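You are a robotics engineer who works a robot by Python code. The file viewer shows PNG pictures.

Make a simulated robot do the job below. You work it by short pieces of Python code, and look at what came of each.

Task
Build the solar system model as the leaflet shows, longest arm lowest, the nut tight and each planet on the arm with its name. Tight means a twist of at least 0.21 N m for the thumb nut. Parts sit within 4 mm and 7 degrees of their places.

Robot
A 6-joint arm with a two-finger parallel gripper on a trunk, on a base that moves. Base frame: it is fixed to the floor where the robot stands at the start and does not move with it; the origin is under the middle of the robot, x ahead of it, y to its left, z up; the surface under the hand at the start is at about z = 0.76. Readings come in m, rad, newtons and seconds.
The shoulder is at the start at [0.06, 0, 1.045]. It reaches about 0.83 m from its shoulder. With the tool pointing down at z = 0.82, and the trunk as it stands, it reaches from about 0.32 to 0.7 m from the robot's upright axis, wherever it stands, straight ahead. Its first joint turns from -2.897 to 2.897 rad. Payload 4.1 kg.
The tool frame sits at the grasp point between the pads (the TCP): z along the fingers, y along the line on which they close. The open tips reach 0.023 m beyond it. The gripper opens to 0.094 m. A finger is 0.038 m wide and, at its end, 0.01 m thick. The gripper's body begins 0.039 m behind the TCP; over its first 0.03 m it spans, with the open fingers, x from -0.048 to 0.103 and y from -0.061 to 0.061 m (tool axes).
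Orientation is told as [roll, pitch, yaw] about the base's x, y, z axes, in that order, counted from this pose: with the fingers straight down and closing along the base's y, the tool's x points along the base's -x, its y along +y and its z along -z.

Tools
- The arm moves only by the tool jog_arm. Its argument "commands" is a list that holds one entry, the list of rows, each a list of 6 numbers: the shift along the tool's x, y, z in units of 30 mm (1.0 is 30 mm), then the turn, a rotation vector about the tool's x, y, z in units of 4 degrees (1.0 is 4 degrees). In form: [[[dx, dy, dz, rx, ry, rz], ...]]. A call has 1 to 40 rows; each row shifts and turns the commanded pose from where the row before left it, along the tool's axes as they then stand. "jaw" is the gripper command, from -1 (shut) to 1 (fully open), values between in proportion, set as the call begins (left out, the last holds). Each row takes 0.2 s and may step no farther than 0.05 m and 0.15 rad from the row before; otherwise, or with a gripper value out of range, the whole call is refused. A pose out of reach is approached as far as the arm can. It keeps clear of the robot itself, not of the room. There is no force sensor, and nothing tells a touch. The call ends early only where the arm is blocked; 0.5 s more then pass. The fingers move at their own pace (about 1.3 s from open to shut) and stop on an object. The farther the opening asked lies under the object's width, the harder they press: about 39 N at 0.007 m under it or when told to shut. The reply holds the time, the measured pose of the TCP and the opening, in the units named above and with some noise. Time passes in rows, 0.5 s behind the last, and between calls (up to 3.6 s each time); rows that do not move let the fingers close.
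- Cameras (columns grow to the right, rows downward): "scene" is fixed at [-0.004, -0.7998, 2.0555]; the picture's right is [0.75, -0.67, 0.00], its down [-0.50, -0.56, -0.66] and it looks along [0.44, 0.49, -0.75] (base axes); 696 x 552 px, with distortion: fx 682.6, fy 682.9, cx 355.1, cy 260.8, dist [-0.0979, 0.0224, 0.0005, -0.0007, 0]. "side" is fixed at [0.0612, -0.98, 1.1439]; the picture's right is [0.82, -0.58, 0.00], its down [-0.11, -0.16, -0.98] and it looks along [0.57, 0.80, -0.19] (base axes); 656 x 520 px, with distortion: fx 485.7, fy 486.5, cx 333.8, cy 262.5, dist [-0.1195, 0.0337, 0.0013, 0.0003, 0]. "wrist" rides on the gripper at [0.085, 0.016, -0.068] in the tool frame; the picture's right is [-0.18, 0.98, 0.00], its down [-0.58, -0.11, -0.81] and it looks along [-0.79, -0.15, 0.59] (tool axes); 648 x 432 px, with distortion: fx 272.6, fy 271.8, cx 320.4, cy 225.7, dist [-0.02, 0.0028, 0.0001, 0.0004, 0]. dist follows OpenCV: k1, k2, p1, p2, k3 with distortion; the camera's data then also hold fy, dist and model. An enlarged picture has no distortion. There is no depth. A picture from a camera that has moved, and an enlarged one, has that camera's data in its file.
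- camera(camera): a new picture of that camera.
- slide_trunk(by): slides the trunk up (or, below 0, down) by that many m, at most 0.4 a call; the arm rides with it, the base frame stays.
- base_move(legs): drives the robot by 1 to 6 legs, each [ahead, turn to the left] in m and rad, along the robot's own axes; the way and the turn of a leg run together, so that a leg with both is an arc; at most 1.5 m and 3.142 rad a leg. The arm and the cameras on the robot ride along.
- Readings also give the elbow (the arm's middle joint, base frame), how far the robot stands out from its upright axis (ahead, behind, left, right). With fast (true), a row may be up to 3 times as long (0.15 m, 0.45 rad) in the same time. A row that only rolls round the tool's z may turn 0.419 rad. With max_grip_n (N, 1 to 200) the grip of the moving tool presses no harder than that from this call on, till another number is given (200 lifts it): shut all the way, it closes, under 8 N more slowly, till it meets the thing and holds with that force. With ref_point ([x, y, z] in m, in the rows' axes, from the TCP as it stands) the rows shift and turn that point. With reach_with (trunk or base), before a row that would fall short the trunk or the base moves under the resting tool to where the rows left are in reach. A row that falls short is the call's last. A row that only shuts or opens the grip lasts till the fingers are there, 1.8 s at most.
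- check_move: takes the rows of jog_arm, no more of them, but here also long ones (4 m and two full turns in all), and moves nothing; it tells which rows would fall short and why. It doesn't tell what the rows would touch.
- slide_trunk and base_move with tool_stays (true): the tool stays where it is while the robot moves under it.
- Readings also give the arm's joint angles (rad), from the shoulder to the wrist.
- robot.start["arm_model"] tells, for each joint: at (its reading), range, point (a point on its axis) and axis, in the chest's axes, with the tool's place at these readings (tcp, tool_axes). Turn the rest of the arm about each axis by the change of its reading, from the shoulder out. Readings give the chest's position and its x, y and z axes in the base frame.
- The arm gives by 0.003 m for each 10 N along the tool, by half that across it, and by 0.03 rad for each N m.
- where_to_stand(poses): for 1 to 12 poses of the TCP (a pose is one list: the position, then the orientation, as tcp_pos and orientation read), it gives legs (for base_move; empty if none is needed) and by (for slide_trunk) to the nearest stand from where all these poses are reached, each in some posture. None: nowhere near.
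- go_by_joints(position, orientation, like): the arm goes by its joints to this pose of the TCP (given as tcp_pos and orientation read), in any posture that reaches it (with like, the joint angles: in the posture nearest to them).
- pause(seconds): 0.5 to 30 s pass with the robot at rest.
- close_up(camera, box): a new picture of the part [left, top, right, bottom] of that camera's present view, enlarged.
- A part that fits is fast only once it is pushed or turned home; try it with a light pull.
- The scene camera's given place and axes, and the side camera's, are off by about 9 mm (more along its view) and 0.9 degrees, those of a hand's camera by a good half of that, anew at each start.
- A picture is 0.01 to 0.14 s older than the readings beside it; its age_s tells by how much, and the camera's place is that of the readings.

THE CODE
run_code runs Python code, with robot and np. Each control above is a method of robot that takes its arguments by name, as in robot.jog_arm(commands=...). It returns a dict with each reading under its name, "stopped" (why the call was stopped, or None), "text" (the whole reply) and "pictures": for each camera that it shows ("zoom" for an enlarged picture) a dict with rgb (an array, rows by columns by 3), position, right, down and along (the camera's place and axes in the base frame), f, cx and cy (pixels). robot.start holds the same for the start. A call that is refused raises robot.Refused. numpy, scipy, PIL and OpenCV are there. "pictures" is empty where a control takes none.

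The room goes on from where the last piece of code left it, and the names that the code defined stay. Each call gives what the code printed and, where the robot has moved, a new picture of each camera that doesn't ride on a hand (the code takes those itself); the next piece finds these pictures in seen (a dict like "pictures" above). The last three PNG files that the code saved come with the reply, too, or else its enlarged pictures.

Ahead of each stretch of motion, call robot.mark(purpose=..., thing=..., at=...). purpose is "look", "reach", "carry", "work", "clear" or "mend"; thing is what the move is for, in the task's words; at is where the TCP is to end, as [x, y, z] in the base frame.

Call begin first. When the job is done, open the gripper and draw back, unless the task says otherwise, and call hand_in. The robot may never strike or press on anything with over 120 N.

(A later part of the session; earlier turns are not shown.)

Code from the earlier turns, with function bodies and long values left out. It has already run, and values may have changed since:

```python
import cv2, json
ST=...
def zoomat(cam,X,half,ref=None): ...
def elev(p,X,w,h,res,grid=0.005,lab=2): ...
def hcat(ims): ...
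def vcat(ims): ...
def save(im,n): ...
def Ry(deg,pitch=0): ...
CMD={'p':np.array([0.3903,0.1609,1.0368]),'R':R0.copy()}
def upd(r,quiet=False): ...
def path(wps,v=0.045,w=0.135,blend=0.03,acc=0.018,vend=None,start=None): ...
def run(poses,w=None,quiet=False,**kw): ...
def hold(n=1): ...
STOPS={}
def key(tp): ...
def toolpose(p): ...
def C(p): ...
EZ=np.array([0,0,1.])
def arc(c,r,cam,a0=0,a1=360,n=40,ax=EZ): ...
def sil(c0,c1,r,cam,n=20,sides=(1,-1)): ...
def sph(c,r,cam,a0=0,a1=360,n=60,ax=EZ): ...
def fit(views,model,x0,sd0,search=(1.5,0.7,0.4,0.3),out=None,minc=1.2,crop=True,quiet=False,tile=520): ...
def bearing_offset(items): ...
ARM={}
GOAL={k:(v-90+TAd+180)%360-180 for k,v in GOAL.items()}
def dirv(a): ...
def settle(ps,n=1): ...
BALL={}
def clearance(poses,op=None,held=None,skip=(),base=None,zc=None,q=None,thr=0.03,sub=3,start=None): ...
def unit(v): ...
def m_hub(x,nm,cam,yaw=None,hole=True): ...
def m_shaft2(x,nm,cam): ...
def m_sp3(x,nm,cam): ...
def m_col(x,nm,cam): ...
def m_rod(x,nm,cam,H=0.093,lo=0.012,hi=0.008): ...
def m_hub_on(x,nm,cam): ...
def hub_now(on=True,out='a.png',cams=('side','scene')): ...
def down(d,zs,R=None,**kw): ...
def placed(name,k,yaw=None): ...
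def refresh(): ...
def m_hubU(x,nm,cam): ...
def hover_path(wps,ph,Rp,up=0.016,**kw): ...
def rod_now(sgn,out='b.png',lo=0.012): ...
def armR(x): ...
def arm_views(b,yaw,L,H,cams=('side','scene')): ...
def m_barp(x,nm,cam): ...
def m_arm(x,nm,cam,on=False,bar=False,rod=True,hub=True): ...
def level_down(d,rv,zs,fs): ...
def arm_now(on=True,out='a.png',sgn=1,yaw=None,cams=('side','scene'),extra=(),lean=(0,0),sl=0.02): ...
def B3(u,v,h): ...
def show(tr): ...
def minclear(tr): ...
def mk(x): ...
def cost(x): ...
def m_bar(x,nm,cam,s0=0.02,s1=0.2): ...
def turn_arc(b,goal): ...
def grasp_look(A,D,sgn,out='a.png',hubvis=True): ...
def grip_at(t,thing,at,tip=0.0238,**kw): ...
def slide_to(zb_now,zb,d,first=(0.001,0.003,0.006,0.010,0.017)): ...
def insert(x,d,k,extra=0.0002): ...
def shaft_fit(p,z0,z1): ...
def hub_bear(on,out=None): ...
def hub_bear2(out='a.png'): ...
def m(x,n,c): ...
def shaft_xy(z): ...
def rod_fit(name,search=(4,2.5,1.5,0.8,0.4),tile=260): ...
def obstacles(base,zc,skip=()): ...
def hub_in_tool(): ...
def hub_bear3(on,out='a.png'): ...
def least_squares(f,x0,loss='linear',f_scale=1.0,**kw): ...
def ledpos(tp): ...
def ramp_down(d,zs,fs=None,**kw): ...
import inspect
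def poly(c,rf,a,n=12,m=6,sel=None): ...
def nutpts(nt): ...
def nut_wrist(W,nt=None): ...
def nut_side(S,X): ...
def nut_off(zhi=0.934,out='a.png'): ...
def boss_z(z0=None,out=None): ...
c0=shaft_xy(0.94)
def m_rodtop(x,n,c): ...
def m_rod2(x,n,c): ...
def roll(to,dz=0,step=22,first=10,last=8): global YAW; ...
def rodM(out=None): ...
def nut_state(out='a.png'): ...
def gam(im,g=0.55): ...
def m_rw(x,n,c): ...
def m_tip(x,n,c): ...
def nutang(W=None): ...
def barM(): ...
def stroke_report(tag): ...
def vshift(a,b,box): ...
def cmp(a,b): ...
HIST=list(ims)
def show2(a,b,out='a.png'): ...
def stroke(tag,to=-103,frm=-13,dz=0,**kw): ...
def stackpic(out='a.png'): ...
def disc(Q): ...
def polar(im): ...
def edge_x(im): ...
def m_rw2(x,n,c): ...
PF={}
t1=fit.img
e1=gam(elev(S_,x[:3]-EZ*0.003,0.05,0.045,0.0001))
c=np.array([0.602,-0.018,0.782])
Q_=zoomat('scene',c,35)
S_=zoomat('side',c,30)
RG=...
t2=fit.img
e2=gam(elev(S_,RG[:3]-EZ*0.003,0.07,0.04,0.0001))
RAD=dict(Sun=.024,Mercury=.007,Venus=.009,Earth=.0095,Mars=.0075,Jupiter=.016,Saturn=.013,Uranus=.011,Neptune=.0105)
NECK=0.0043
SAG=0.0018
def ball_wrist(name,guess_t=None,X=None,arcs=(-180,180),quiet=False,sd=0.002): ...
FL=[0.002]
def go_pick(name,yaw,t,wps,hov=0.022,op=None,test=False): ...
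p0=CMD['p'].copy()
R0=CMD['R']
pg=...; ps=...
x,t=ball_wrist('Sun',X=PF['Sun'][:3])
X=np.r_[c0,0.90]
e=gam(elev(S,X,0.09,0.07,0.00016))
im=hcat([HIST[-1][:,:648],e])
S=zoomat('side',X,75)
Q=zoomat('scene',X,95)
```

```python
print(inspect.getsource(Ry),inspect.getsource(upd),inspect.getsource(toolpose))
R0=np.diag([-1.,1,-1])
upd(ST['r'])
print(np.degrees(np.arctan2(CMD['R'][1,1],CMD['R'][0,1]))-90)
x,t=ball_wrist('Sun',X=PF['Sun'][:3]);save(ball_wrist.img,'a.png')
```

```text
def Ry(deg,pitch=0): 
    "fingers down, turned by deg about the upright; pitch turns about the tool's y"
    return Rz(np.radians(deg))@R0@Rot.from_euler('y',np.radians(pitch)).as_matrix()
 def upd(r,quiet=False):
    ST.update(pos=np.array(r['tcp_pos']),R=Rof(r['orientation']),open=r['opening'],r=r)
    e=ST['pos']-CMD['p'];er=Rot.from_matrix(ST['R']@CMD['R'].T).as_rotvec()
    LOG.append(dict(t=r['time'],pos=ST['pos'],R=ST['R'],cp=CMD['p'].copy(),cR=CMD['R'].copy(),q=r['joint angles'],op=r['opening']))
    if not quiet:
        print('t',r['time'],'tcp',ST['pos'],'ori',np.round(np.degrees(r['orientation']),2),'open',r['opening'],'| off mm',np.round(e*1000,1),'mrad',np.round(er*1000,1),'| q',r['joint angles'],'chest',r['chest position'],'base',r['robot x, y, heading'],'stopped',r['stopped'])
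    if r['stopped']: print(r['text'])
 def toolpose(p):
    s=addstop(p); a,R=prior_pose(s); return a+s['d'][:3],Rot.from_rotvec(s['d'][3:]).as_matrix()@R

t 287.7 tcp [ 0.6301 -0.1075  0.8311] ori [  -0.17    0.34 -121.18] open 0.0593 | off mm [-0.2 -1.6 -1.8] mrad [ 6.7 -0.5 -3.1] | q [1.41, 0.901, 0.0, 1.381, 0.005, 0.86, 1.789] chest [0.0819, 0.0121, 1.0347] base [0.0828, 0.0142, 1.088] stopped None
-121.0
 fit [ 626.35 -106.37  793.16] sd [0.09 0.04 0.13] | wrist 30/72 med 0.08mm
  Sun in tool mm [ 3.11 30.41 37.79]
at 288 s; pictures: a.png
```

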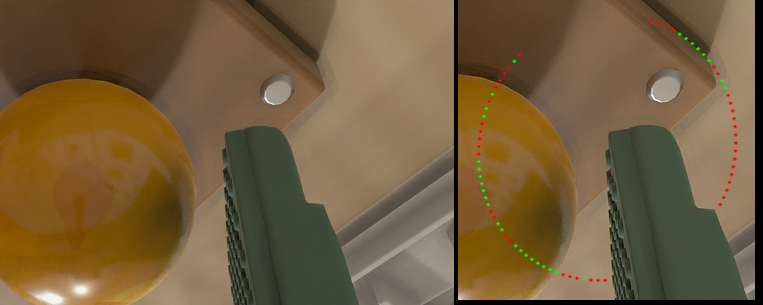

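```python
STOPS.pop(key(ST['pos']))
x,t=ball_wrist('Sun',X=PF['Sun'][:3]);save(ball_wrist.img,'a.png')
print('R0 users ok',np.round(ST['R'],2))
```

```text
fit [ 630.07 -106.45  798.55] sd [0.04 0.04 0.06] | wrist 90/90 med 0.05mm
  Sun in tool mm [ 0.48  0.65 32.38]
R0 users ok [[ 0.52  0.86  0.  ]
 [ 0.86 -0.52  0.01]
 [ 0.01 -0.   -1.  ]]
at 288 s; pictures: a.png
```

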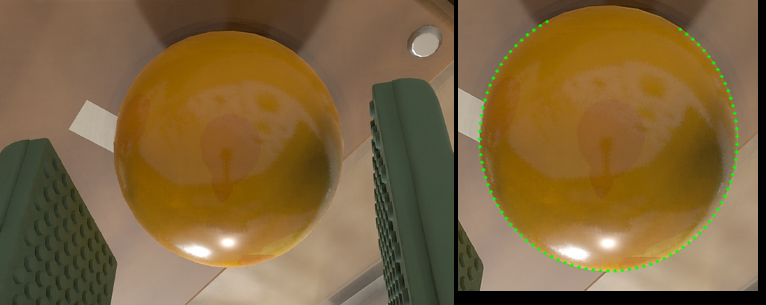

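```python
def pick_down(name,t,goal,at,n=20,g=0.5):
    dt=(t-np.array(goal))*[g,g,1];dt[1]-=g*0.0001
    run(settle(path([(CMD['p']+CMD['R']@dt,CMD['R'])],v=0.012,acc=0.006),0),quiet=True)
    robot.mark(purpose='carry',thing=name,at=[float(a) for a in at]);run(hold(1),w=0,max_grip_n=n)
    x,t=ball_wrist(name,np.array(goal));return t
def m_ballneck(name,arcs=(-150,150)):
    r=RAD[name]
    def m(x,n,c):
        b=np.array(x[:3]);u=np.array([x[3],x[4],1.]);u/=np.linalg.norm(u);nb=b-u*(r+NECK)
        ball=sph(b,r-0.00005,c,*arcs,70) if name!='Saturn' else sph(b,r,c,-70,70,30)+sph(b,r,c,125,150,8)+sph(b,r,c,-150,-125,8)
        return ball+sil(nb+u*0.0005,nb+u*0.0036,0.00465,c,12)+arc(nb,0.00465,c,-70,70,14,ax=u)
    return m
bt=pick_down('Sun',t,(0,0,0.012),[0.611,0.247,0.982],n=22)
S=zoomat('side',PF['Sun'][:3],32)
x=fit([S],m_ballneck('Sun'),[*PF['Sun'][:3],0,0],[.001,.001,.001,.05,.05],search=(1.5,1,0.6,0.3),minc=0.7,tile=400)
save(hcat([ball_wrist.img,gam(S['rgb'],0.75),fit.img]),'a.png')
```

```text
t 289.9 tcp [ 0.6296 -0.1065  0.8098] ori [  -0.17    0.34 -121.18] open 0.0452 | off mm [-1.  -0.6 -2.7] mrad [ 6.7 -0.5 -3.1] | q [1.41, 0.944, 0.0, 1.368, 0.007, 0.829, 1.791] chest [0.0819, 0.0121, 1.0347] base [0.0828, 0.0142, 1.088] stopped None
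 fit [ 629.35 -105.56  798.68] sd [0.05 0.04 0.05] | wrist 67/70 med 0.06mm
  Sun in tool mm [-0.53 -0.18 11.08]
 fit [ 630.41 -105.03  798.81  -24.58  -48.57] sd [0.42 0.65 0.25 4.91 7.07] | side 83/88 med 0.06mm
at 290 s; pictures: scene, side, a.png
```

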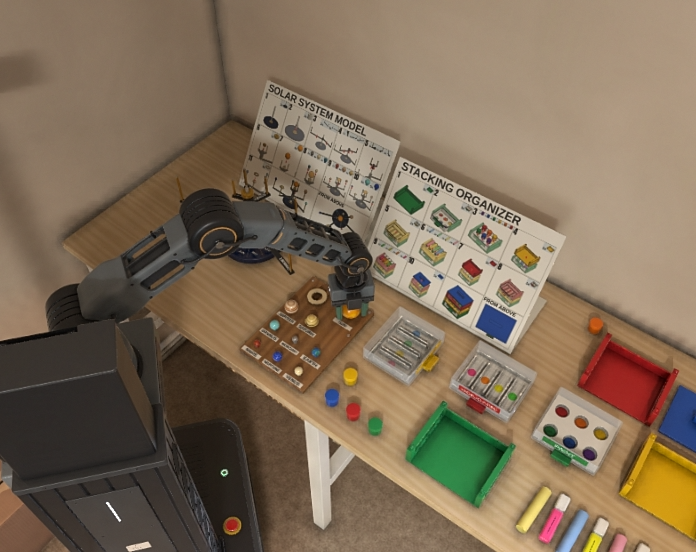

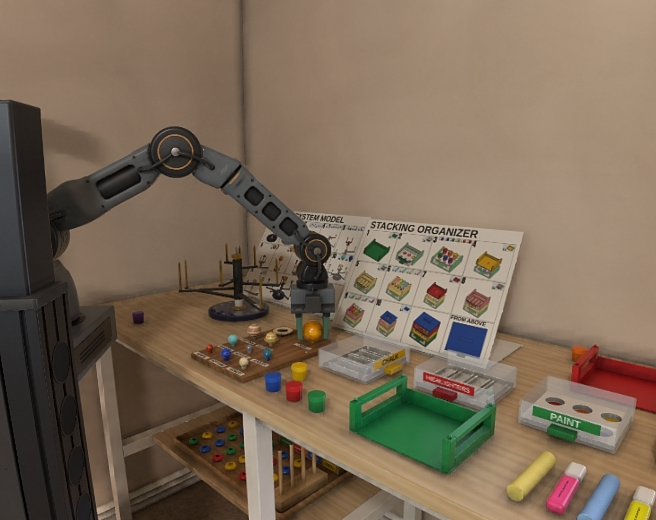

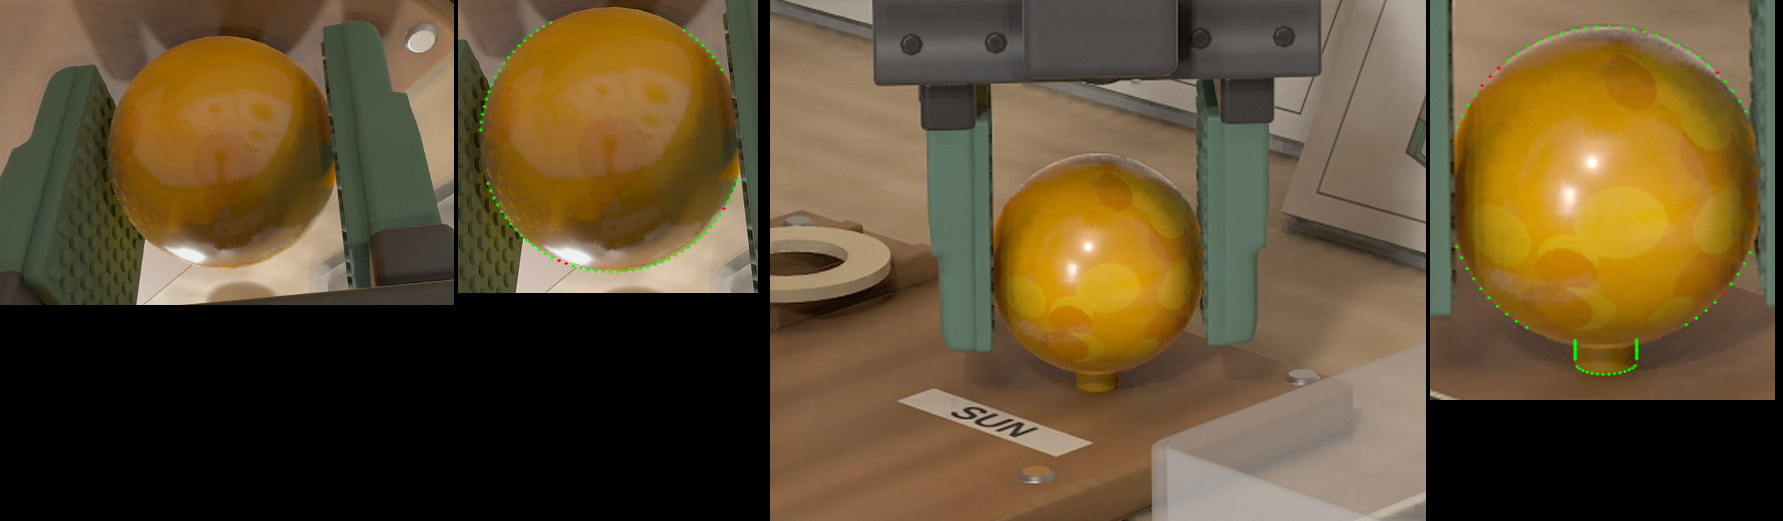

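```python
NECK=0.004
def ballpts(name,t):
    r=RAD[name];P=[]
    for th in np.linspace(-80,80,9):
        a=np.linspace(0,2*np.pi,20);P.append(np.stack([r*np.cos(np.radians(th))*np.cos(a),r*np.cos(np.radians(th))*np.sin(a),0*a+r*np.sin(np.radians(th))],1))
    P.append(np.stack([.0047*np.cos(a),.0047*np.sin(a),0*a+r+NECK],1))
    if name=='Saturn': P.append(np.stack([.016*np.cos(a),.016*np.sin(a),0*a+0.003],1))
    return np.vstack(P)+t
def go_place(name,t,tip,yaw,wps,gap=0.003,bias=(0,0.0006),up=0.014,test=False):
    "tip: top of the pin"
    Rp=Ry(yaw);ph=np.array(tip)+EZ*(gap+RAD[name]+NECK+SAG)-Rp@t+np.r_[bias,0];BALL.pop(name,None)
    ps=hover_path(wps(ph,Rp),ph,Rp,up=up);print(len(ps),'rows',ph);clearance(ps,held=ballpts(name,t))
    if test:
        for p_,R in ps: print(p_.round(3),end='')
    return ps
bt=np.array([-0.0004,0,0.0111])
p0=CMD['p'].copy();Rc=CMD['R']
ps=go_place('Sun',bt,np.r_[c0,0.9464],-35,lambda ph,Rp:[(p0+EZ*0.05,Rc),(np.r_[p0[:2]+0.3*(ph-p0)[:2],0.975],Ry(-95)),(np.r_[p0[:2]+0.7*(ph-p0)[:2],1.015],Ry(-55)),(np.r_[ph[:2],1.018],Rp)],test=True)
```

```text
19 rows [0.6105 0.2476 0.9903]
IK err 0.0000 qmin [0.74 0.52 0.   1.34 0.   0.85 0.96] qmax [1.41 0.92 0.   1.48 0.   1.22 1.79]
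  near: held-shaft 4.9@18, held-Mercury arm 15.9@18, fingers-Mercury arm 16.7@18, held-table 17.7@0, fingers-shaft 28.7@18
[ 0.631 -0.106  0.824][ 0.631 -0.106  0.847][ 0.63  -0.092  0.877][ 0.628 -0.063  0.908][ 0.626 -0.033  0.94 ][ 0.625 -0.003  0.97 ][0.623 0.024 0.982][0.622 0.05  0.989][0.62  0.076 0.997][0.619 0.103 1.004][0.617 0.129 1.011][0.615 0.162 1.016][0.613 0.202 1.017][0.611 0.232 1.017][0.611 0.247 1.013][0.61  0.248 1.004][0.61  0.248 0.997][0.61  0.248 0.992][0.61  0.248 0.99 ]
at 290 s; pictures: none, as the robot has not moved
```

```python
ps=[(p0+EZ*0.004,Rc)]+ps
run(ps)
X=np.r_[c0,0.9464]
xw,bt2=ball_wrist('Sun',bt)
S=zoomat('side',X+EZ*0.015,26);W=zoomat('wrist',X,130)
save(hcat([gam(elev(S,X+EZ*0.015,0.07,0.07,0.00012),0.7),gam(W['rgb'],0.7),ball_wrist.img[:,-300:]]),'a.png')
p=zoomat('scene',np.array([0.63,-0.106,0.77]),40);save(p['rgb'],'b.png')
```

```text
t 294.2 tcp [0.6117 0.2466 0.9892] ori [ -0.23  -0.06 -35.18] open 0.0453 | off mm [ 1.2 -1.  -1.1] mrad [-3.8  1.5 -3.1] | q [0.74, 0.614, 0.0, 1.374, -0.003, 1.155, 0.963] chest [0.0819, 0.0121, 1.0347] base [0.0828, 0.0142, 1.088] stopped None
 fit [611.81 246.24 978.27] sd [0.05 0.06 0.06] | wrist 69/71 med 0.06mm
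  Sun in tool mm [-0.38 -0.06 10.85]
at 294 s; pictures: scene, side, a.png, b.png
```

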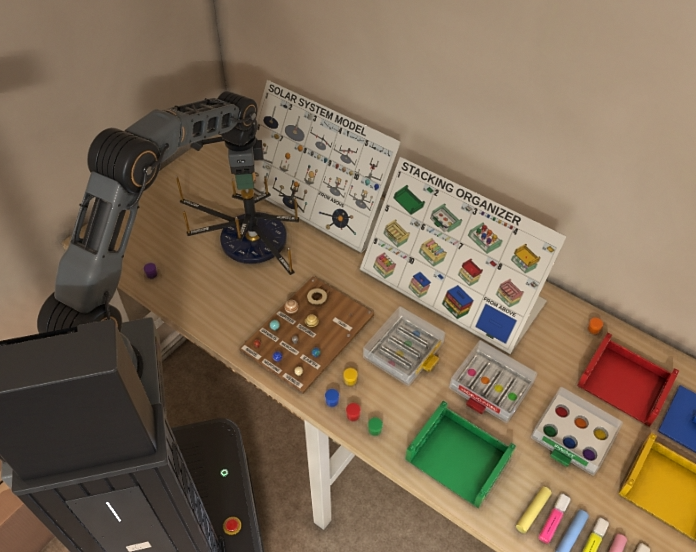

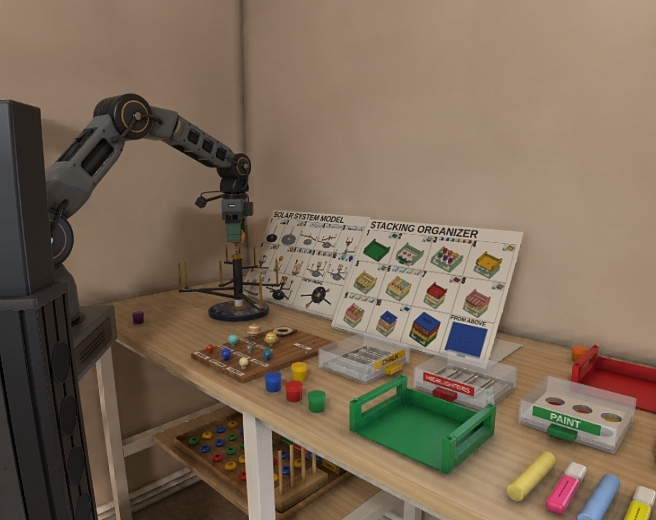

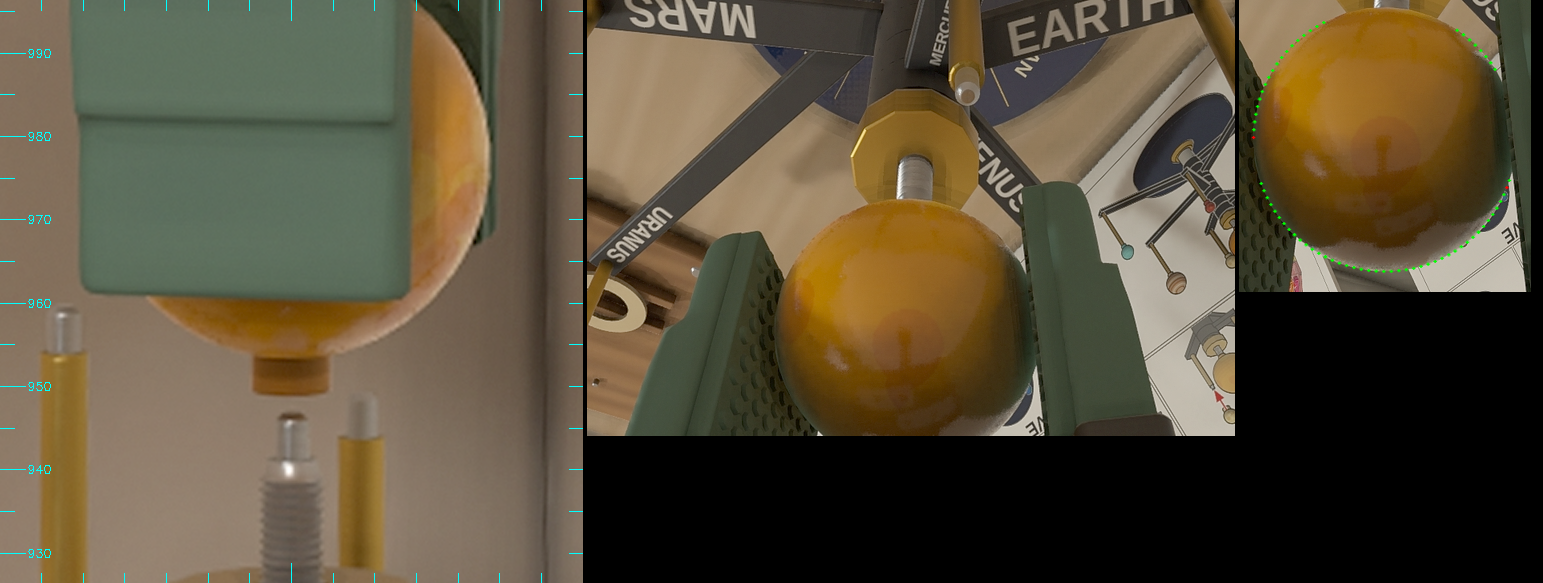

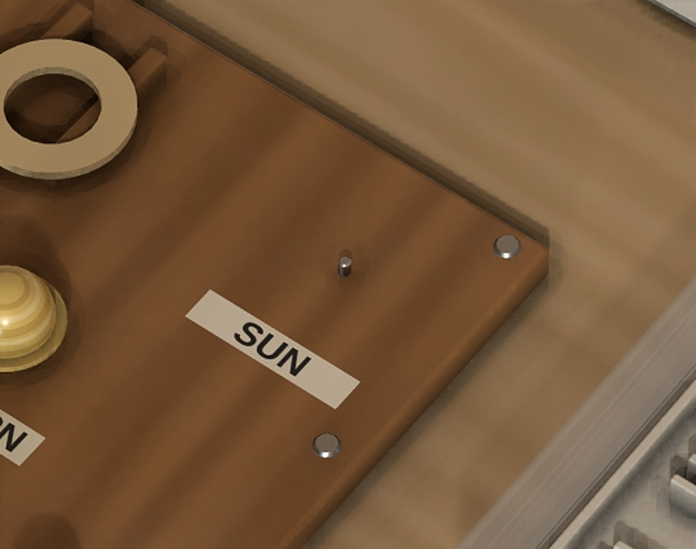

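```python
def lat(S,X):
    d=(X-C(S)['position'])[:2];d/=np.linalg.norm(d);return np.array([d[1],-d[0],0])
def side_neck_pin(name,tip,nb,rr=0.003,pin=True,zs=(0.007,0.025)):
    "neck's foot and pin's top in the side picture, each moved only across the view and up"
    S=zoomat('side',tip,22);e=lat(S,tip);rn=0.00462
    def m1(x,n,c):
        b=nb+e*x[0]+EZ*x[1];return sil(b+EZ*0.0006,b+EZ*0.0032,rn,c,14)+arc(b,rn,c,-65,65,20)
    A=fit([S],m1,[0,0],[.002,.002],search=(2,1.2,0.6,0.3),minc=0.6,tile=250,quiet=True);i1=fit.img
    def m2(x,n,c):
        b=tip+e*x[0]+EZ*x[1];cur=sil(b-EZ*zs[0],b-EZ*zs[1],rr,c,24)
        if pin: cur+=sil(b-EZ*0.0012,b-EZ*0.0045,0.002,c,10)+arc(b,0.00125,c,130,230,10)
        return cur
    B=fit([S],m2,[0,0],[.002,.002 if pin else 0.00001],search=(1.5,1,0.6,0.3),minc=0.6,tile=250,quiet=True);i2=fit.img
    side_neck_pin.img=hcat([gam(elev(S,tip+EZ*0.003,0.036,0.036,0.00012),0.7),i1,i2])
    return S,nb+e*A[0]+EZ*A[1],tip+e*B[0]+EZ*B[1]
def align(name,tip,t,rr=0.003,zs=(0.008,0.04),zside=(0.007,0.025),pin=True,out='a.png',nb=None):
    xw,t2=ball_wrist(name,t);iw=ball_wrist.img
    W=zoomat('wrist',tip-EZ*0.008,80);xw=None;a,R=toolpose(W);xw=a+R@t2
    e=lat(W,tip)
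    B=fit([W],lambda x,n,c:sil(tip+e*x[0]-EZ*zs[0],tip+e*x[0]-EZ*zs[1],x[1],c,40),[0,rr],[.002,.0002],search=(2,1.2,0.6,0.3),minc=0.6,tile=300);ib=fit.img;B=tip+e*B[0]
    nb0=np.r_[tip[:2],CMD['p'][2]-SAG-t2[2]-RAD[name]-NECK] if nb is None else nb
    S,A2,B2=side_neck_pin(name,tip,nb0,rr*(0.97 if name=='Sun' else 1),pin,zside)
    d=bearing_offset([(W,xw,B),(S,A2,B2)]);gap=A2[2]-B2[2]
    print('to axis mm',np.round(d*1000,2),'neck above pin top %.2f'%(gap*1000),'pin top %.2f neck %.2f'%(B2[2]*1000,A2[2]*1000))
    save(vcat([hcat([iw,ib]),side_neck_pin.img]),out);return d,gap,t2
d,gap,bt=align('Sun',np.r_[c0,0.9464],bt,rr=0.00388,zs=(0.012,0.019),zside=(0.009,0.017))
```

```text
fit [611.8  246.25 978.27] sd [0.05 0.06 0.06] | wrist 69/71 med 0.07mm
  Sun in tool mm [-0.38 -0.06 10.84]
 fit [-0.44  3.91] sd [0.01 0.01] | wrist 80/80 med 0.01mm
   wrist across [0.76 0.65] 0.04 mm; own fit [ -0.65   0.83 -31.87]
   side across [-0.91  0.4 ] -0.28 mm; own fit [ 0.26 -0.11 -3.76]
to axis mm [ 0.22 -0.2 ] neck above pin top 3.76 pin top 945.63 neck 949.39
at 294 s; pictures: a.png
```

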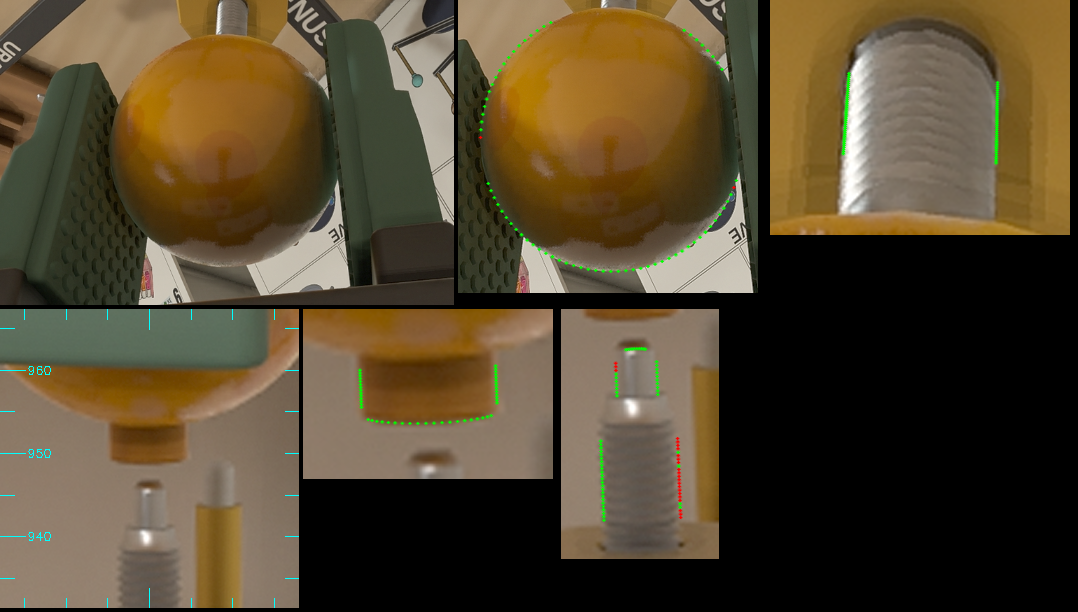

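```python
def seat_look(name,tip,out='a.png',zexp=None,e0=0):
    S=zoomat('side',tip,22);e=lat(S,tip);rn=0.00462
    z=CMD['p'][2]-zoff if zexp is None else zexp;best=[]
    x,t2=ball_wrist(name,bt)
    im=gam(elev(S,tip-EZ*0.002,0.03,0.03,0.00006,grid=0.001,lab=5),0.7)
    save(hcat([im,ball_wrist.img]),out);print('expected neck z %.2f'%(z*1000));return t2
zoff=CMD['p'][2]-0.94939
ramp_down(d*0.5,[0.001,0.0028,0.0046,0.0064,0.0078,0.0086])
t2=seat_look('Sun',np.r_[c0,0.9464])
```

```text
t 295.5 tcp [0.6103 0.2466 0.9826] ori [ -0.23  -0.06 -35.18] open 0.0453 | off mm [-0.3 -0.9  0.9] mrad [-3.8  1.5 -3.1] | q [0.74, 0.623, 0.0, 1.381, -0.003, 1.14, 0.965] chest [0.0819, 0.0121, 1.0347] base [0.0828, 0.0142, 1.088] stopped None
 fit [610.5  246.69 970.56] sd [0.04 0.06 0.05] | wrist 70/71 med 0.06mm
  Sun in tool mm [-0.36 -0.06 10.83]
expected neck z 940.79
at 296 s; pictures: scene, side, a.png
```

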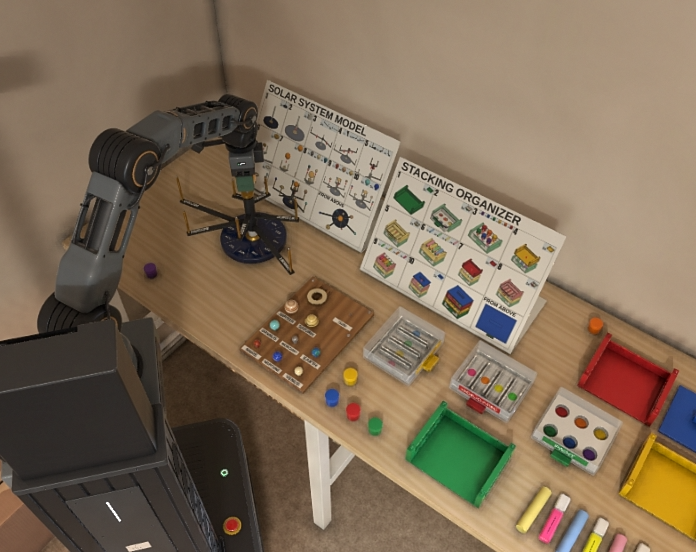

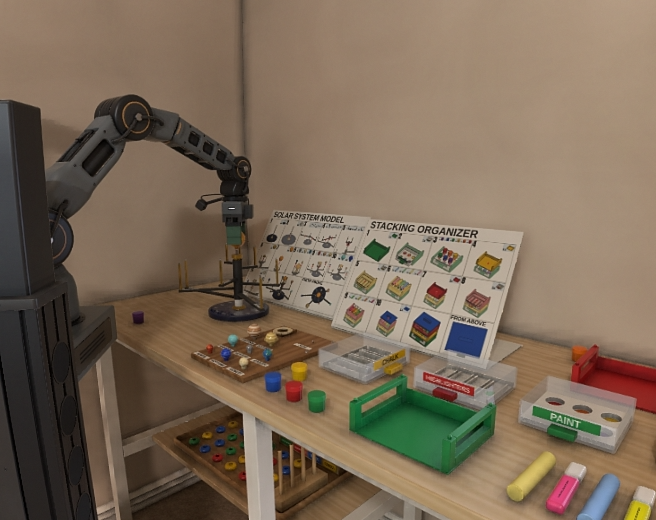

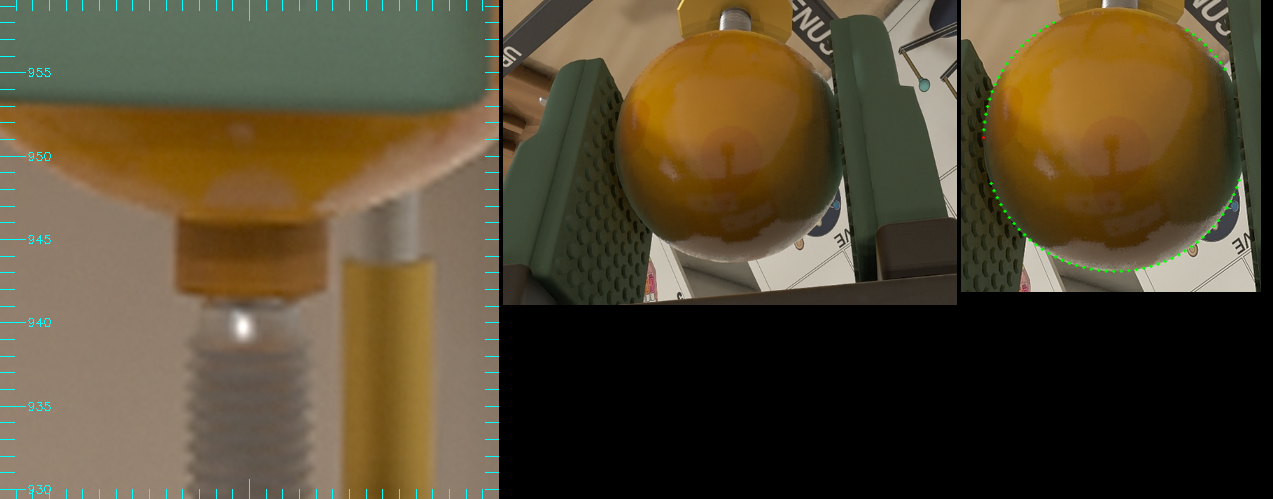

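```python
ramp_down([0,0],[0.001,0.002,0.003])
t2=seat_look('Sun',np.r_[c0,0.9464])
```

```text
t 296.3 tcp [0.6112 0.2466 0.9809] ori [  0.     0.06 -35.24] open 0.0453 | off mm [ 0.6 -0.9  2.2] mrad [ 0.6  0.8 -4.1] | q [0.74, 0.623, 0.0, 1.382, 0.0, 1.136, 0.962] chest [0.0816, 0.0119, 1.0348] base [0.0827, 0.0142, 1.086] stopped None
 fit [610.96 246.51 969.43] sd [0.04 0.06 0.05] | wrist 69/71 med 0.05mm
  Sun in tool mm [-0.38 -0.05 10.83]
expected neck z 937.79
at 296 s; pictures: scene, side, a.png
```

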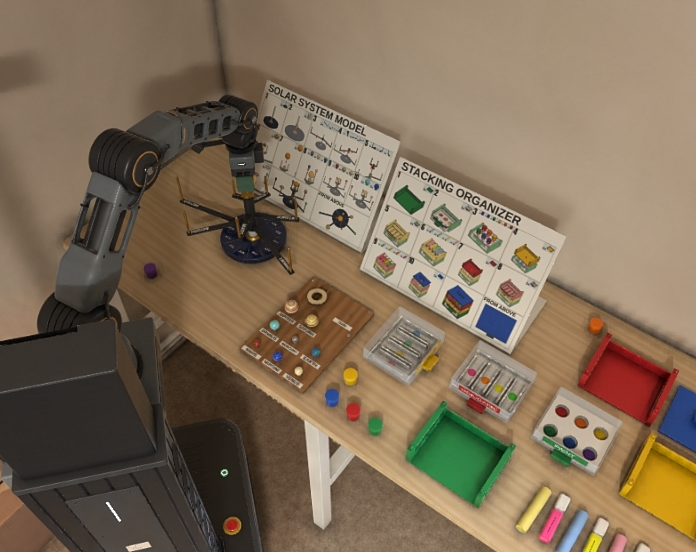

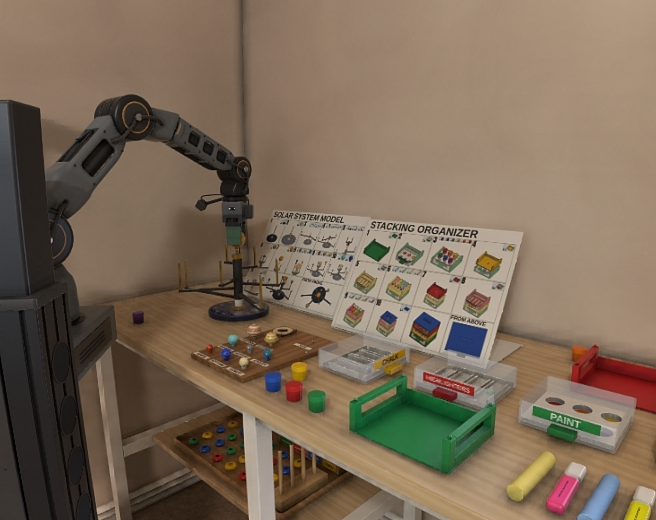

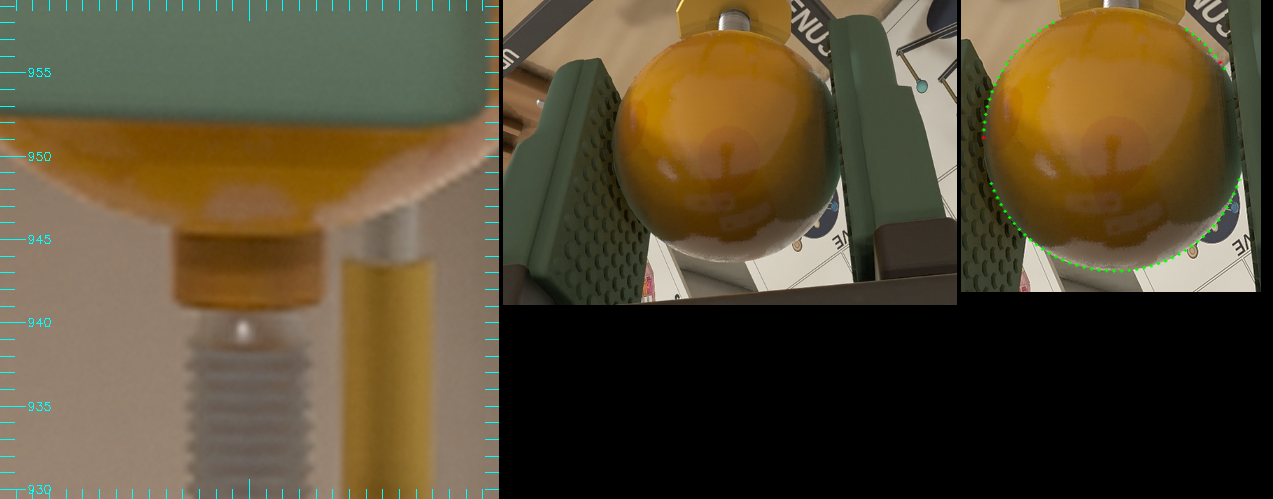

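```python
ramp_down([0,0],[-0.002,-0.004,-0.0052])
t2=seat_look('Sun',np.r_[c0,0.9464])
```

```text
t 297.0 tcp [0.6112 0.2466 0.9809] ori [ -0.11   0.06 -35.24] open 0.0453 | off mm [ 0.6 -0.9 -3. ] mrad [-1.1  2.  -4.1] | q [0.74, 0.621, 0.0, 1.386, 0.0, 1.136, 0.962] chest [0.0823, 0.0121, 1.0346] base [0.0828, 0.0143, 1.086] stopped None
 fit [610.93 246.56 969.44] sd [0.04 0.05 0.05] | wrist 71/72 med 0.05mm
  Sun in tool mm [-0.36 -0.04 10.81]
expected neck z 942.99
at 297 s; pictures: scene, side, a.png
```

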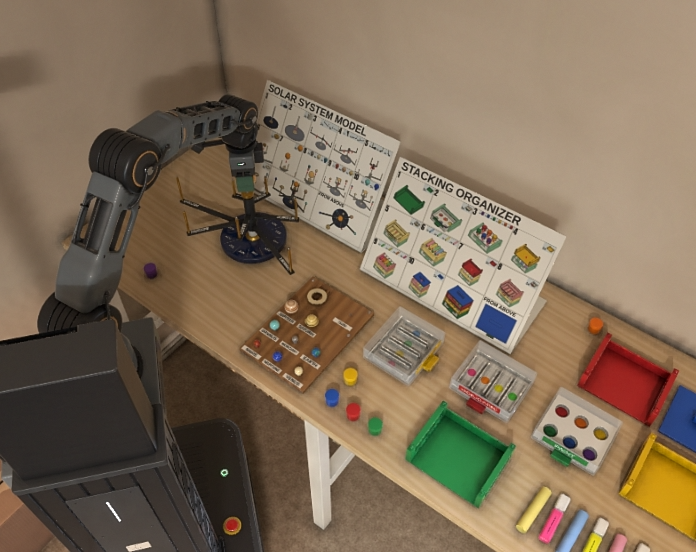

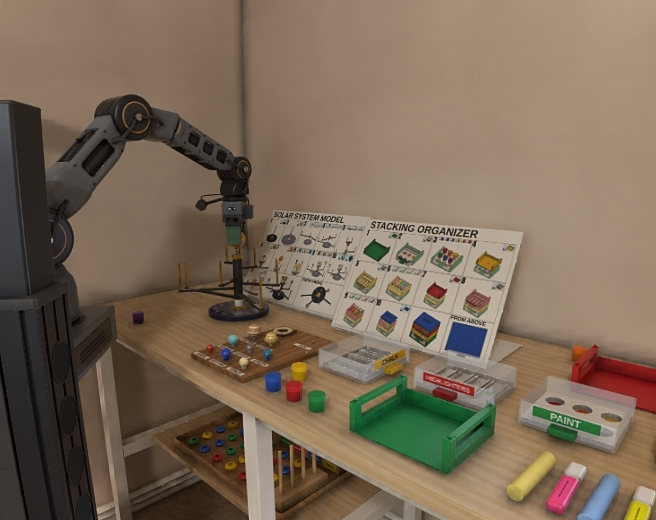

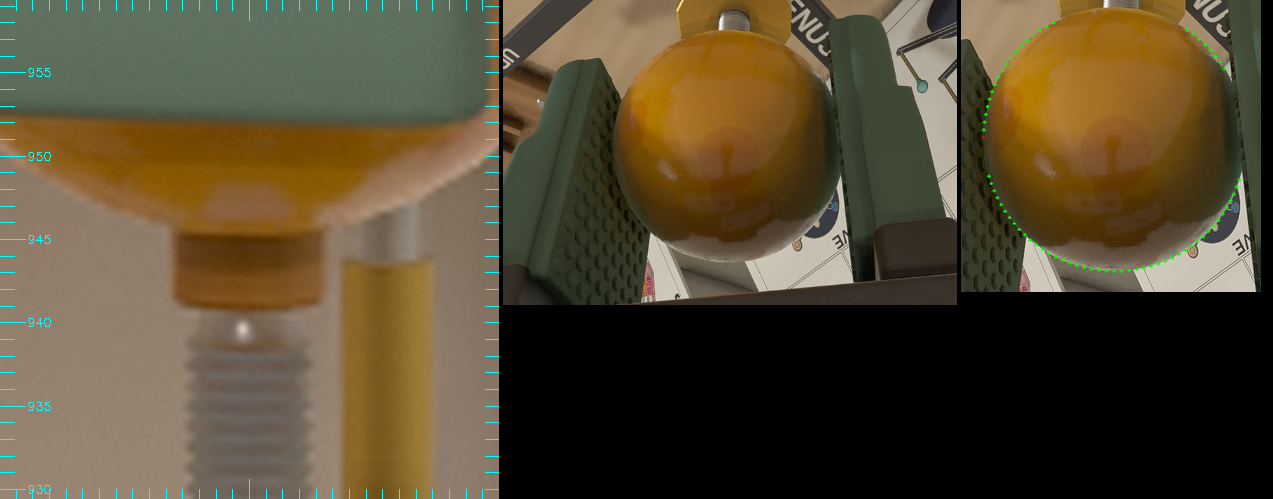

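```python
ORDER=['Neptune','Uranus','Saturn','Jupiter','Mars','Earth','Venus','Mercury'];TIP={};tiles=[]
def m_rodv(x,n,c):
    t=np.array(x[:3])-EZ*0.0053
    return sil(t-EZ*0.001,t-EZ*0.03,0.00295,c,24)+sil(t+EZ*0.001,t+EZ*0.004,0.00195,c,8)+arc(t,0.00295,c,-80,80,12)+arc(t+EZ*0.0053,0.00125,c,120,240,8)
def fit_tip(n,guess=None,quiet=True):
    A=ARM[n];k=ORDER.index(n);T=np.r_[c0+A['L']*dirv(A['yaw'])[:2],0.7995+0.014*k+A['H']] if guess is None else guess
    S=zoomat('side',T-EZ*0.015,28);Q=zoomat('scene',T-EZ*0.015,30)
    x=fit([S,Q],m_rodv,T,[.003,.003,.002],search=(4,2.5,1.2,0.6,0.3),minc=0.7,tile=330,quiet=quiet)
    print(n,np.round(x*1000,1),'L %.1f (%.1f) dir %.1f (goal %.1f) dz %.1f'%(1000*np.linalg.norm(x[:2]-c0),A['L']*1000,np.degrees(np.arctan2(*(x[:2]-c0)[::-1])),GOAL[n],(x[2]-T[2])*1000));return x
for n in ORDER: TIP[n]=fit_tip(n,quiet=False);tiles.append(fit.img)
save(hcat(tiles),'a.png')
```

```text
fit [529.81 444.39 893.78] sd [0.04 0.1  0.06] | side 84/84 med 0.25mm; scene 80/84 med 0.09mm
Neptune [529.8 444.4 893.8] L 213.6 (214.0) dir 112.3 (goal 113.6) dz 1.1
 fit [585.79  56.2  902.98] sd [0.04 0.07 0.05] | side 82/84 med 0.05mm; scene 77/84 med 0.14mm
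Uranus [585.8  56.2 903. ] L 192.2 (191.8) dir -97.5 (goal -96.2) dz 1.3
 fit [470.32 315.37 910.41] sd [0.04 0.11 0.06] | side 71/84 med 0.11mm; scene 11/84 med 0.15mm
Saturn [470.3 315.4 910.4] L 156.3 (155.6) dir 154.0 (goal 156.7) dz -0.3
 fit [687.85 159.92 921.07] sd [0.05 0.07 0.05] | side 84/84 med 0.10mm; scene 80/84 med 0.06mm
Jupiter [687.8 159.9 921.1] L 116.1 (116.3) dir -48.4 (goal -46.7) dz 1.4
 fit [539.47 190.57 929.53] sd [0.04 0.08 0.06] | side 84/84 med 0.13mm; scene 84/84 med 0.11mm
Mars [539.5 190.6 929.5] L 90.8 (91.2) dir -141.8 (goal -140.4) dz 0.4
 fit [648.28 309.81 938.27] sd [1.18 2.63 0.43] | side 68/84 med 0.19mm; scene 0/0 med -1.00mm
Earth [648.3 309.8 938.3] L 73.3 (71.0) dir 59.3 (goal 61.3) dz 0.7
 fit [663.51 242.28 947.81] sd [0.05 0.08 0.05] | side 84/84 med 0.16mm; scene 80/84 med 0.09mm
Venus [663.5 242.3 947.8] L 52.9 (52.7) dir -4.9 (goal -3.0) dz 1.2
 fit [594.34 278.37 956.28] sd [0.05 0.1  0.08] | side 64/69 med 0.22mm; scene 80/84 med 0.15mm
Mercury [594.3 278.4 956.3] L 35.6 (35.7) dir 117.5 (goal 122.6) dz 0.4
at 297 s; pictures: none, as the robot has not moved
```

```python
save(vcat([hcat(tiles[:4]),hcat(tiles[4:])]),'a.png')
BALL['Sun']=(np.r_[c0,0.9411+NECK+0.024],0.024)
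for n in ORDER:
    if n not in('Mercury','Earth','Saturn'): ARM[n]['yaw']=np.arctan2(*(TIP[n][:2]-c0)[::-1])
ARM['Mercury']['yaw']=np.radians(119.5)
tM=np.array([-0.012,0,0.0165]);tipM=np.r_[c0+0.0357*dirv(np.radians(119.5))[:2],0.9565]
for yw in(-60,-52,-45):
    Rp=Ry(yw);pz=tipM+EZ*(-0.0053+NECK+0.007)-Rp@tM
    print(yw);clearance([(pz+EZ*0.03,Rp),(pz,Rp)],op=0.022,start=(pz+EZ*0.06,Rp),held=ballpts('Mercury',tM))
p0=CMD['p'].copy();Rc=CMD['R']
ps,pg=go_pick('Mercury',-52,tM,lambda ph,Rp:[(np.r_[p0[:2],1.025],Rc),(np.r_[p0[:2]+0.3*(ph-p0)[:2],1.02],Ry(-40)),(np.r_[p0[:2]+0.9*(ph-p0)[:2],0.90],Ry(-50)),(np.r_[ph[:2],0.865],Rp)],hov=0.016,op=0.056,test=True)
```

```text
-60
IK err 0.0000 qmin [0.65 0.58 0.   1.38 0.   1.12 1.48] qmax [0.65 0.61 0.   1.42 0.   1.19 1.48]
  near: held-Mercury arm -0.8@1, held-Sun 5.0@1, fingers-Sun 6.6@1, fingers-Mercury arm 8.1@1, held-shaft 28.4@1, body-Sun 29.2@1
-52
IK err 0.0000 qmin [0.65 0.57 0.   1.38 0.   1.11 1.34] qmax [0.65 0.6  0.   1.43 0.   1.19 1.34]
  near: held-Mercury arm -0.8@1, held-Sun 4.9@1, fingers-Sun 4.9@1, fingers-Mercury arm 8.1@1, held-shaft 28.4@1, fingers-shaft 28.4@1, body-Sun 29.1@1
-45
IK err 0.0000 qmin [0.65 0.56 0.   1.39 0.   1.11 1.22] qmax [0.65 0.6  0.   1.43 0.   1.18 1.22]
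  near: held-Mercury arm -0.8@1, fingers-Sun 3.4@1, held-Sun 4.9@1, fingers-Mercury arm 8.1@1, fingers-shaft 27.0@1, held-shaft 28.4@1, body-Sun 28.7@1
17 rows
IK err 0.0000 qmin [0.74 0.33 0.   1.34 0.   0.45 0.56] qmax [1.44 0.63 0.   2.07 0.   1.22 0.96]
  near: fingers-Sun 3.6@0, fingers-Neptune 5.3@17, fingers-Saturn 9.0@17, fingers-Uranus 11.7@17, fingers-Mercury arm 17.4@0, fingers-table 17.8@17, fingers-Mercury 21.1@17, fingers-Jupiter 23.9@17, fingers-Uranus arm 29.9@8
[0.611 0.248 0.995][0.61  0.245 1.015][0.601 0.223 1.024][0.585 0.184 1.022][0.569 0.147 1.015][0.555 0.113 0.995][0.541 0.079 0.974][0.527 0.046 0.953][0.513 0.012 0.931][ 0.499 -0.022  0.91 ][ 0.487 -0.052  0.884][ 0.48  -0.067  0.859][ 0.48  -0.069  0.84 ][ 0.48  -0.069  0.83 ][ 0.48  -0.069  0.823][ 0.48  -0.069  0.819][ 0.48  -0.069  0.816]
at 297 s; pictures: a.png
```

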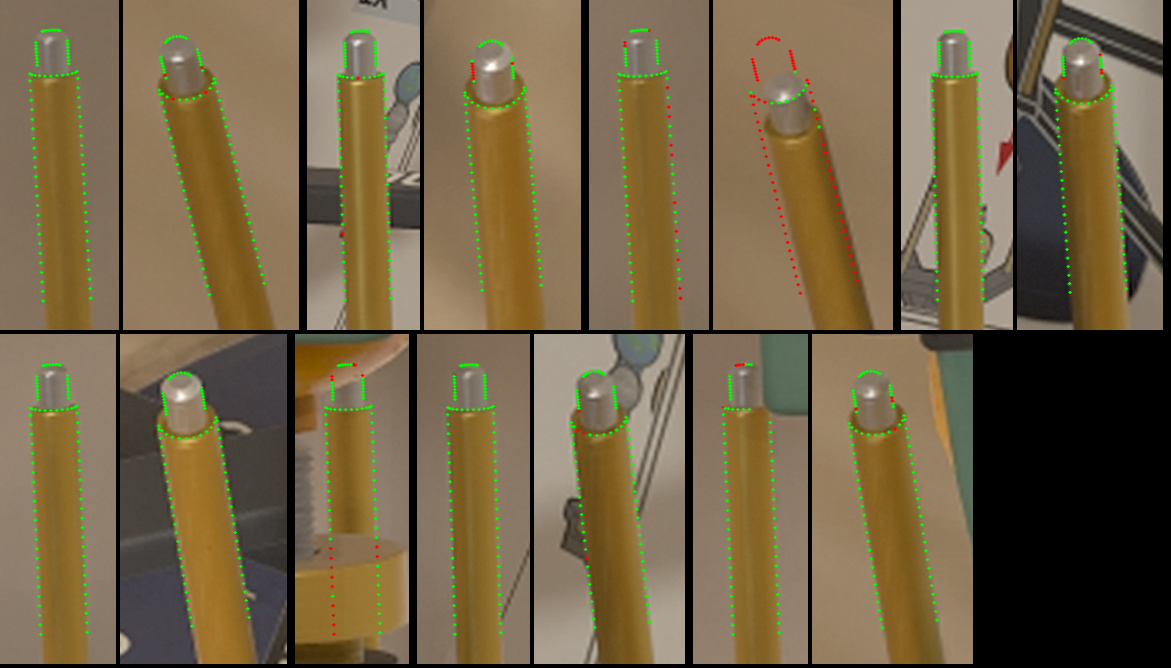

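```python
TIP['Mercury']=np.array([0.5941,0.2784,0.9564]);ARM['Mercury']['yaw']=np.radians(118)
def release(thing,w,lift,away=(0,0),R=None):
    p=CMD['p']+np.r_[away,lift];robot.mark(purpose='clear',thing=thing,at=[float(v) for v in p])
    wps=[(CMD['p']+EZ*lift*(1 if not np.any(away) else 0.85),CMD['R'])]+([(p,CMD['R'] if R is None else R)] if np.any(away) else [])
    return run(hold(1)+path(wps,acc=0.014,blend=0.01),w=w)
release('Sun',0.058,0.042)
p0=CMD['p'].copy();Rc=CMD['R']
ps,pg=go_pick('Mercury',-55,tM,lambda ph,Rp:[(np.r_[p0[:2]+0.3*(ph-p0)[:2],1.015],Ry(-41)),(np.r_[p0[:2]+0.9*(ph-p0)[:2],0.90],Ry(-52)),(np.r_[ph[:2],0.865],Rp)],hov=0.016,op=0.024)
robot.mark(purpose='reach',thing='Mercury',at=[float(v) for v in pg])
run(ps,w=0.024)
x,t=ball_wrist('Mercury',X=PF['Mercury'][:3]);im=ball_wrist.img
X=np.r_[c0,0.955];S=zoomat('side',X,30);save(hcat([im,gam(elev(S,X,0.12,0.09,0.00016),0.7)]),'a.png')
tiles=[]
for n in('Earth','Mercury','Venus'): fit_tip(n,TIP[n],quiet=False);tiles.append(fit.img)
save(hcat(tiles),'b.png')
```

```text
t 298.7 tcp [0.6122 0.2483 1.0256] ori [ -0.11   0.06 -35.24] open 0.0582 | off mm [ 1.6  0.8 -0.3] mrad [-1.1  2.  -4.1] | q [0.74, 0.583, 0.0, 1.312, 0.0, 1.248, 0.962] chest [0.082, 0.0121, 1.0347] base [0.0828, 0.0142, 1.088] stopped None
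16 rows
IK err 0.0000 qmin [0.75 0.34 0.   1.36 0.   0.45 0.61] qmax [1.44 0.63 0.   2.07 0.   1.23 0.96]
  near: fingers-Mercury 5.1@16, fingers-Sun 7.2@1, fingers-Uranus 13.1@16, fingers-table 17.8@16, fingers-Saturn 19.5@16, fingers-Neptune 21.5@16
t 302.2 tcp [ 0.4802 -0.0697  0.8133] ori [  0.06   0.17 -55.12] open 0.024 | off mm [ 0.1 -0.6 -3.1] mrad [ 3.   0.9 -2.1] | q [1.44, 0.593, 0.0, 2.065, 0.009, 0.485, 0.602] chest [0.0819, 0.012, 1.0347] base [0.0827, 0.0142, 1.088] stopped None
 fit [487.42 -78.89 782.18] sd [0.09 0.24 0.25] | wrist 69/69 med 0.01mm
  Mercury in tool mm [-12.4    0.54  31.58]
 fit [647.67 308.92 937.6 ] sd [0.93 1.58 1.58] | side 0/0 med -1.00mm; scene 26/84 med 0.13mm
Earth [647.7 308.9 937.6] L 72.2 (71.0) dir 59.3 (goal 61.3) dz -0.7
 fit [594.81 279.24 955.4 ] sd [0.86 1.55 1.57] | side 0/0 med -1.00mm; scene 78/84 med 0.13mm
Mercury [594.8 279.2 955.4] L 36.2 (35.7) dir 116.3 (goal 122.6) dz -1.0
 fit [662.42 240.53 945.97] sd [0.96 1.49 1.58] | side 0/0 med -1.00mm; scene 68/84 med 0.12mm
Venus [662.4 240.5 946. ] L 52.0 (52.7) dir -6.9 (goal -3.0) dz -1.8
at 302 s; pictures: scene, side, a.png, b.png
```

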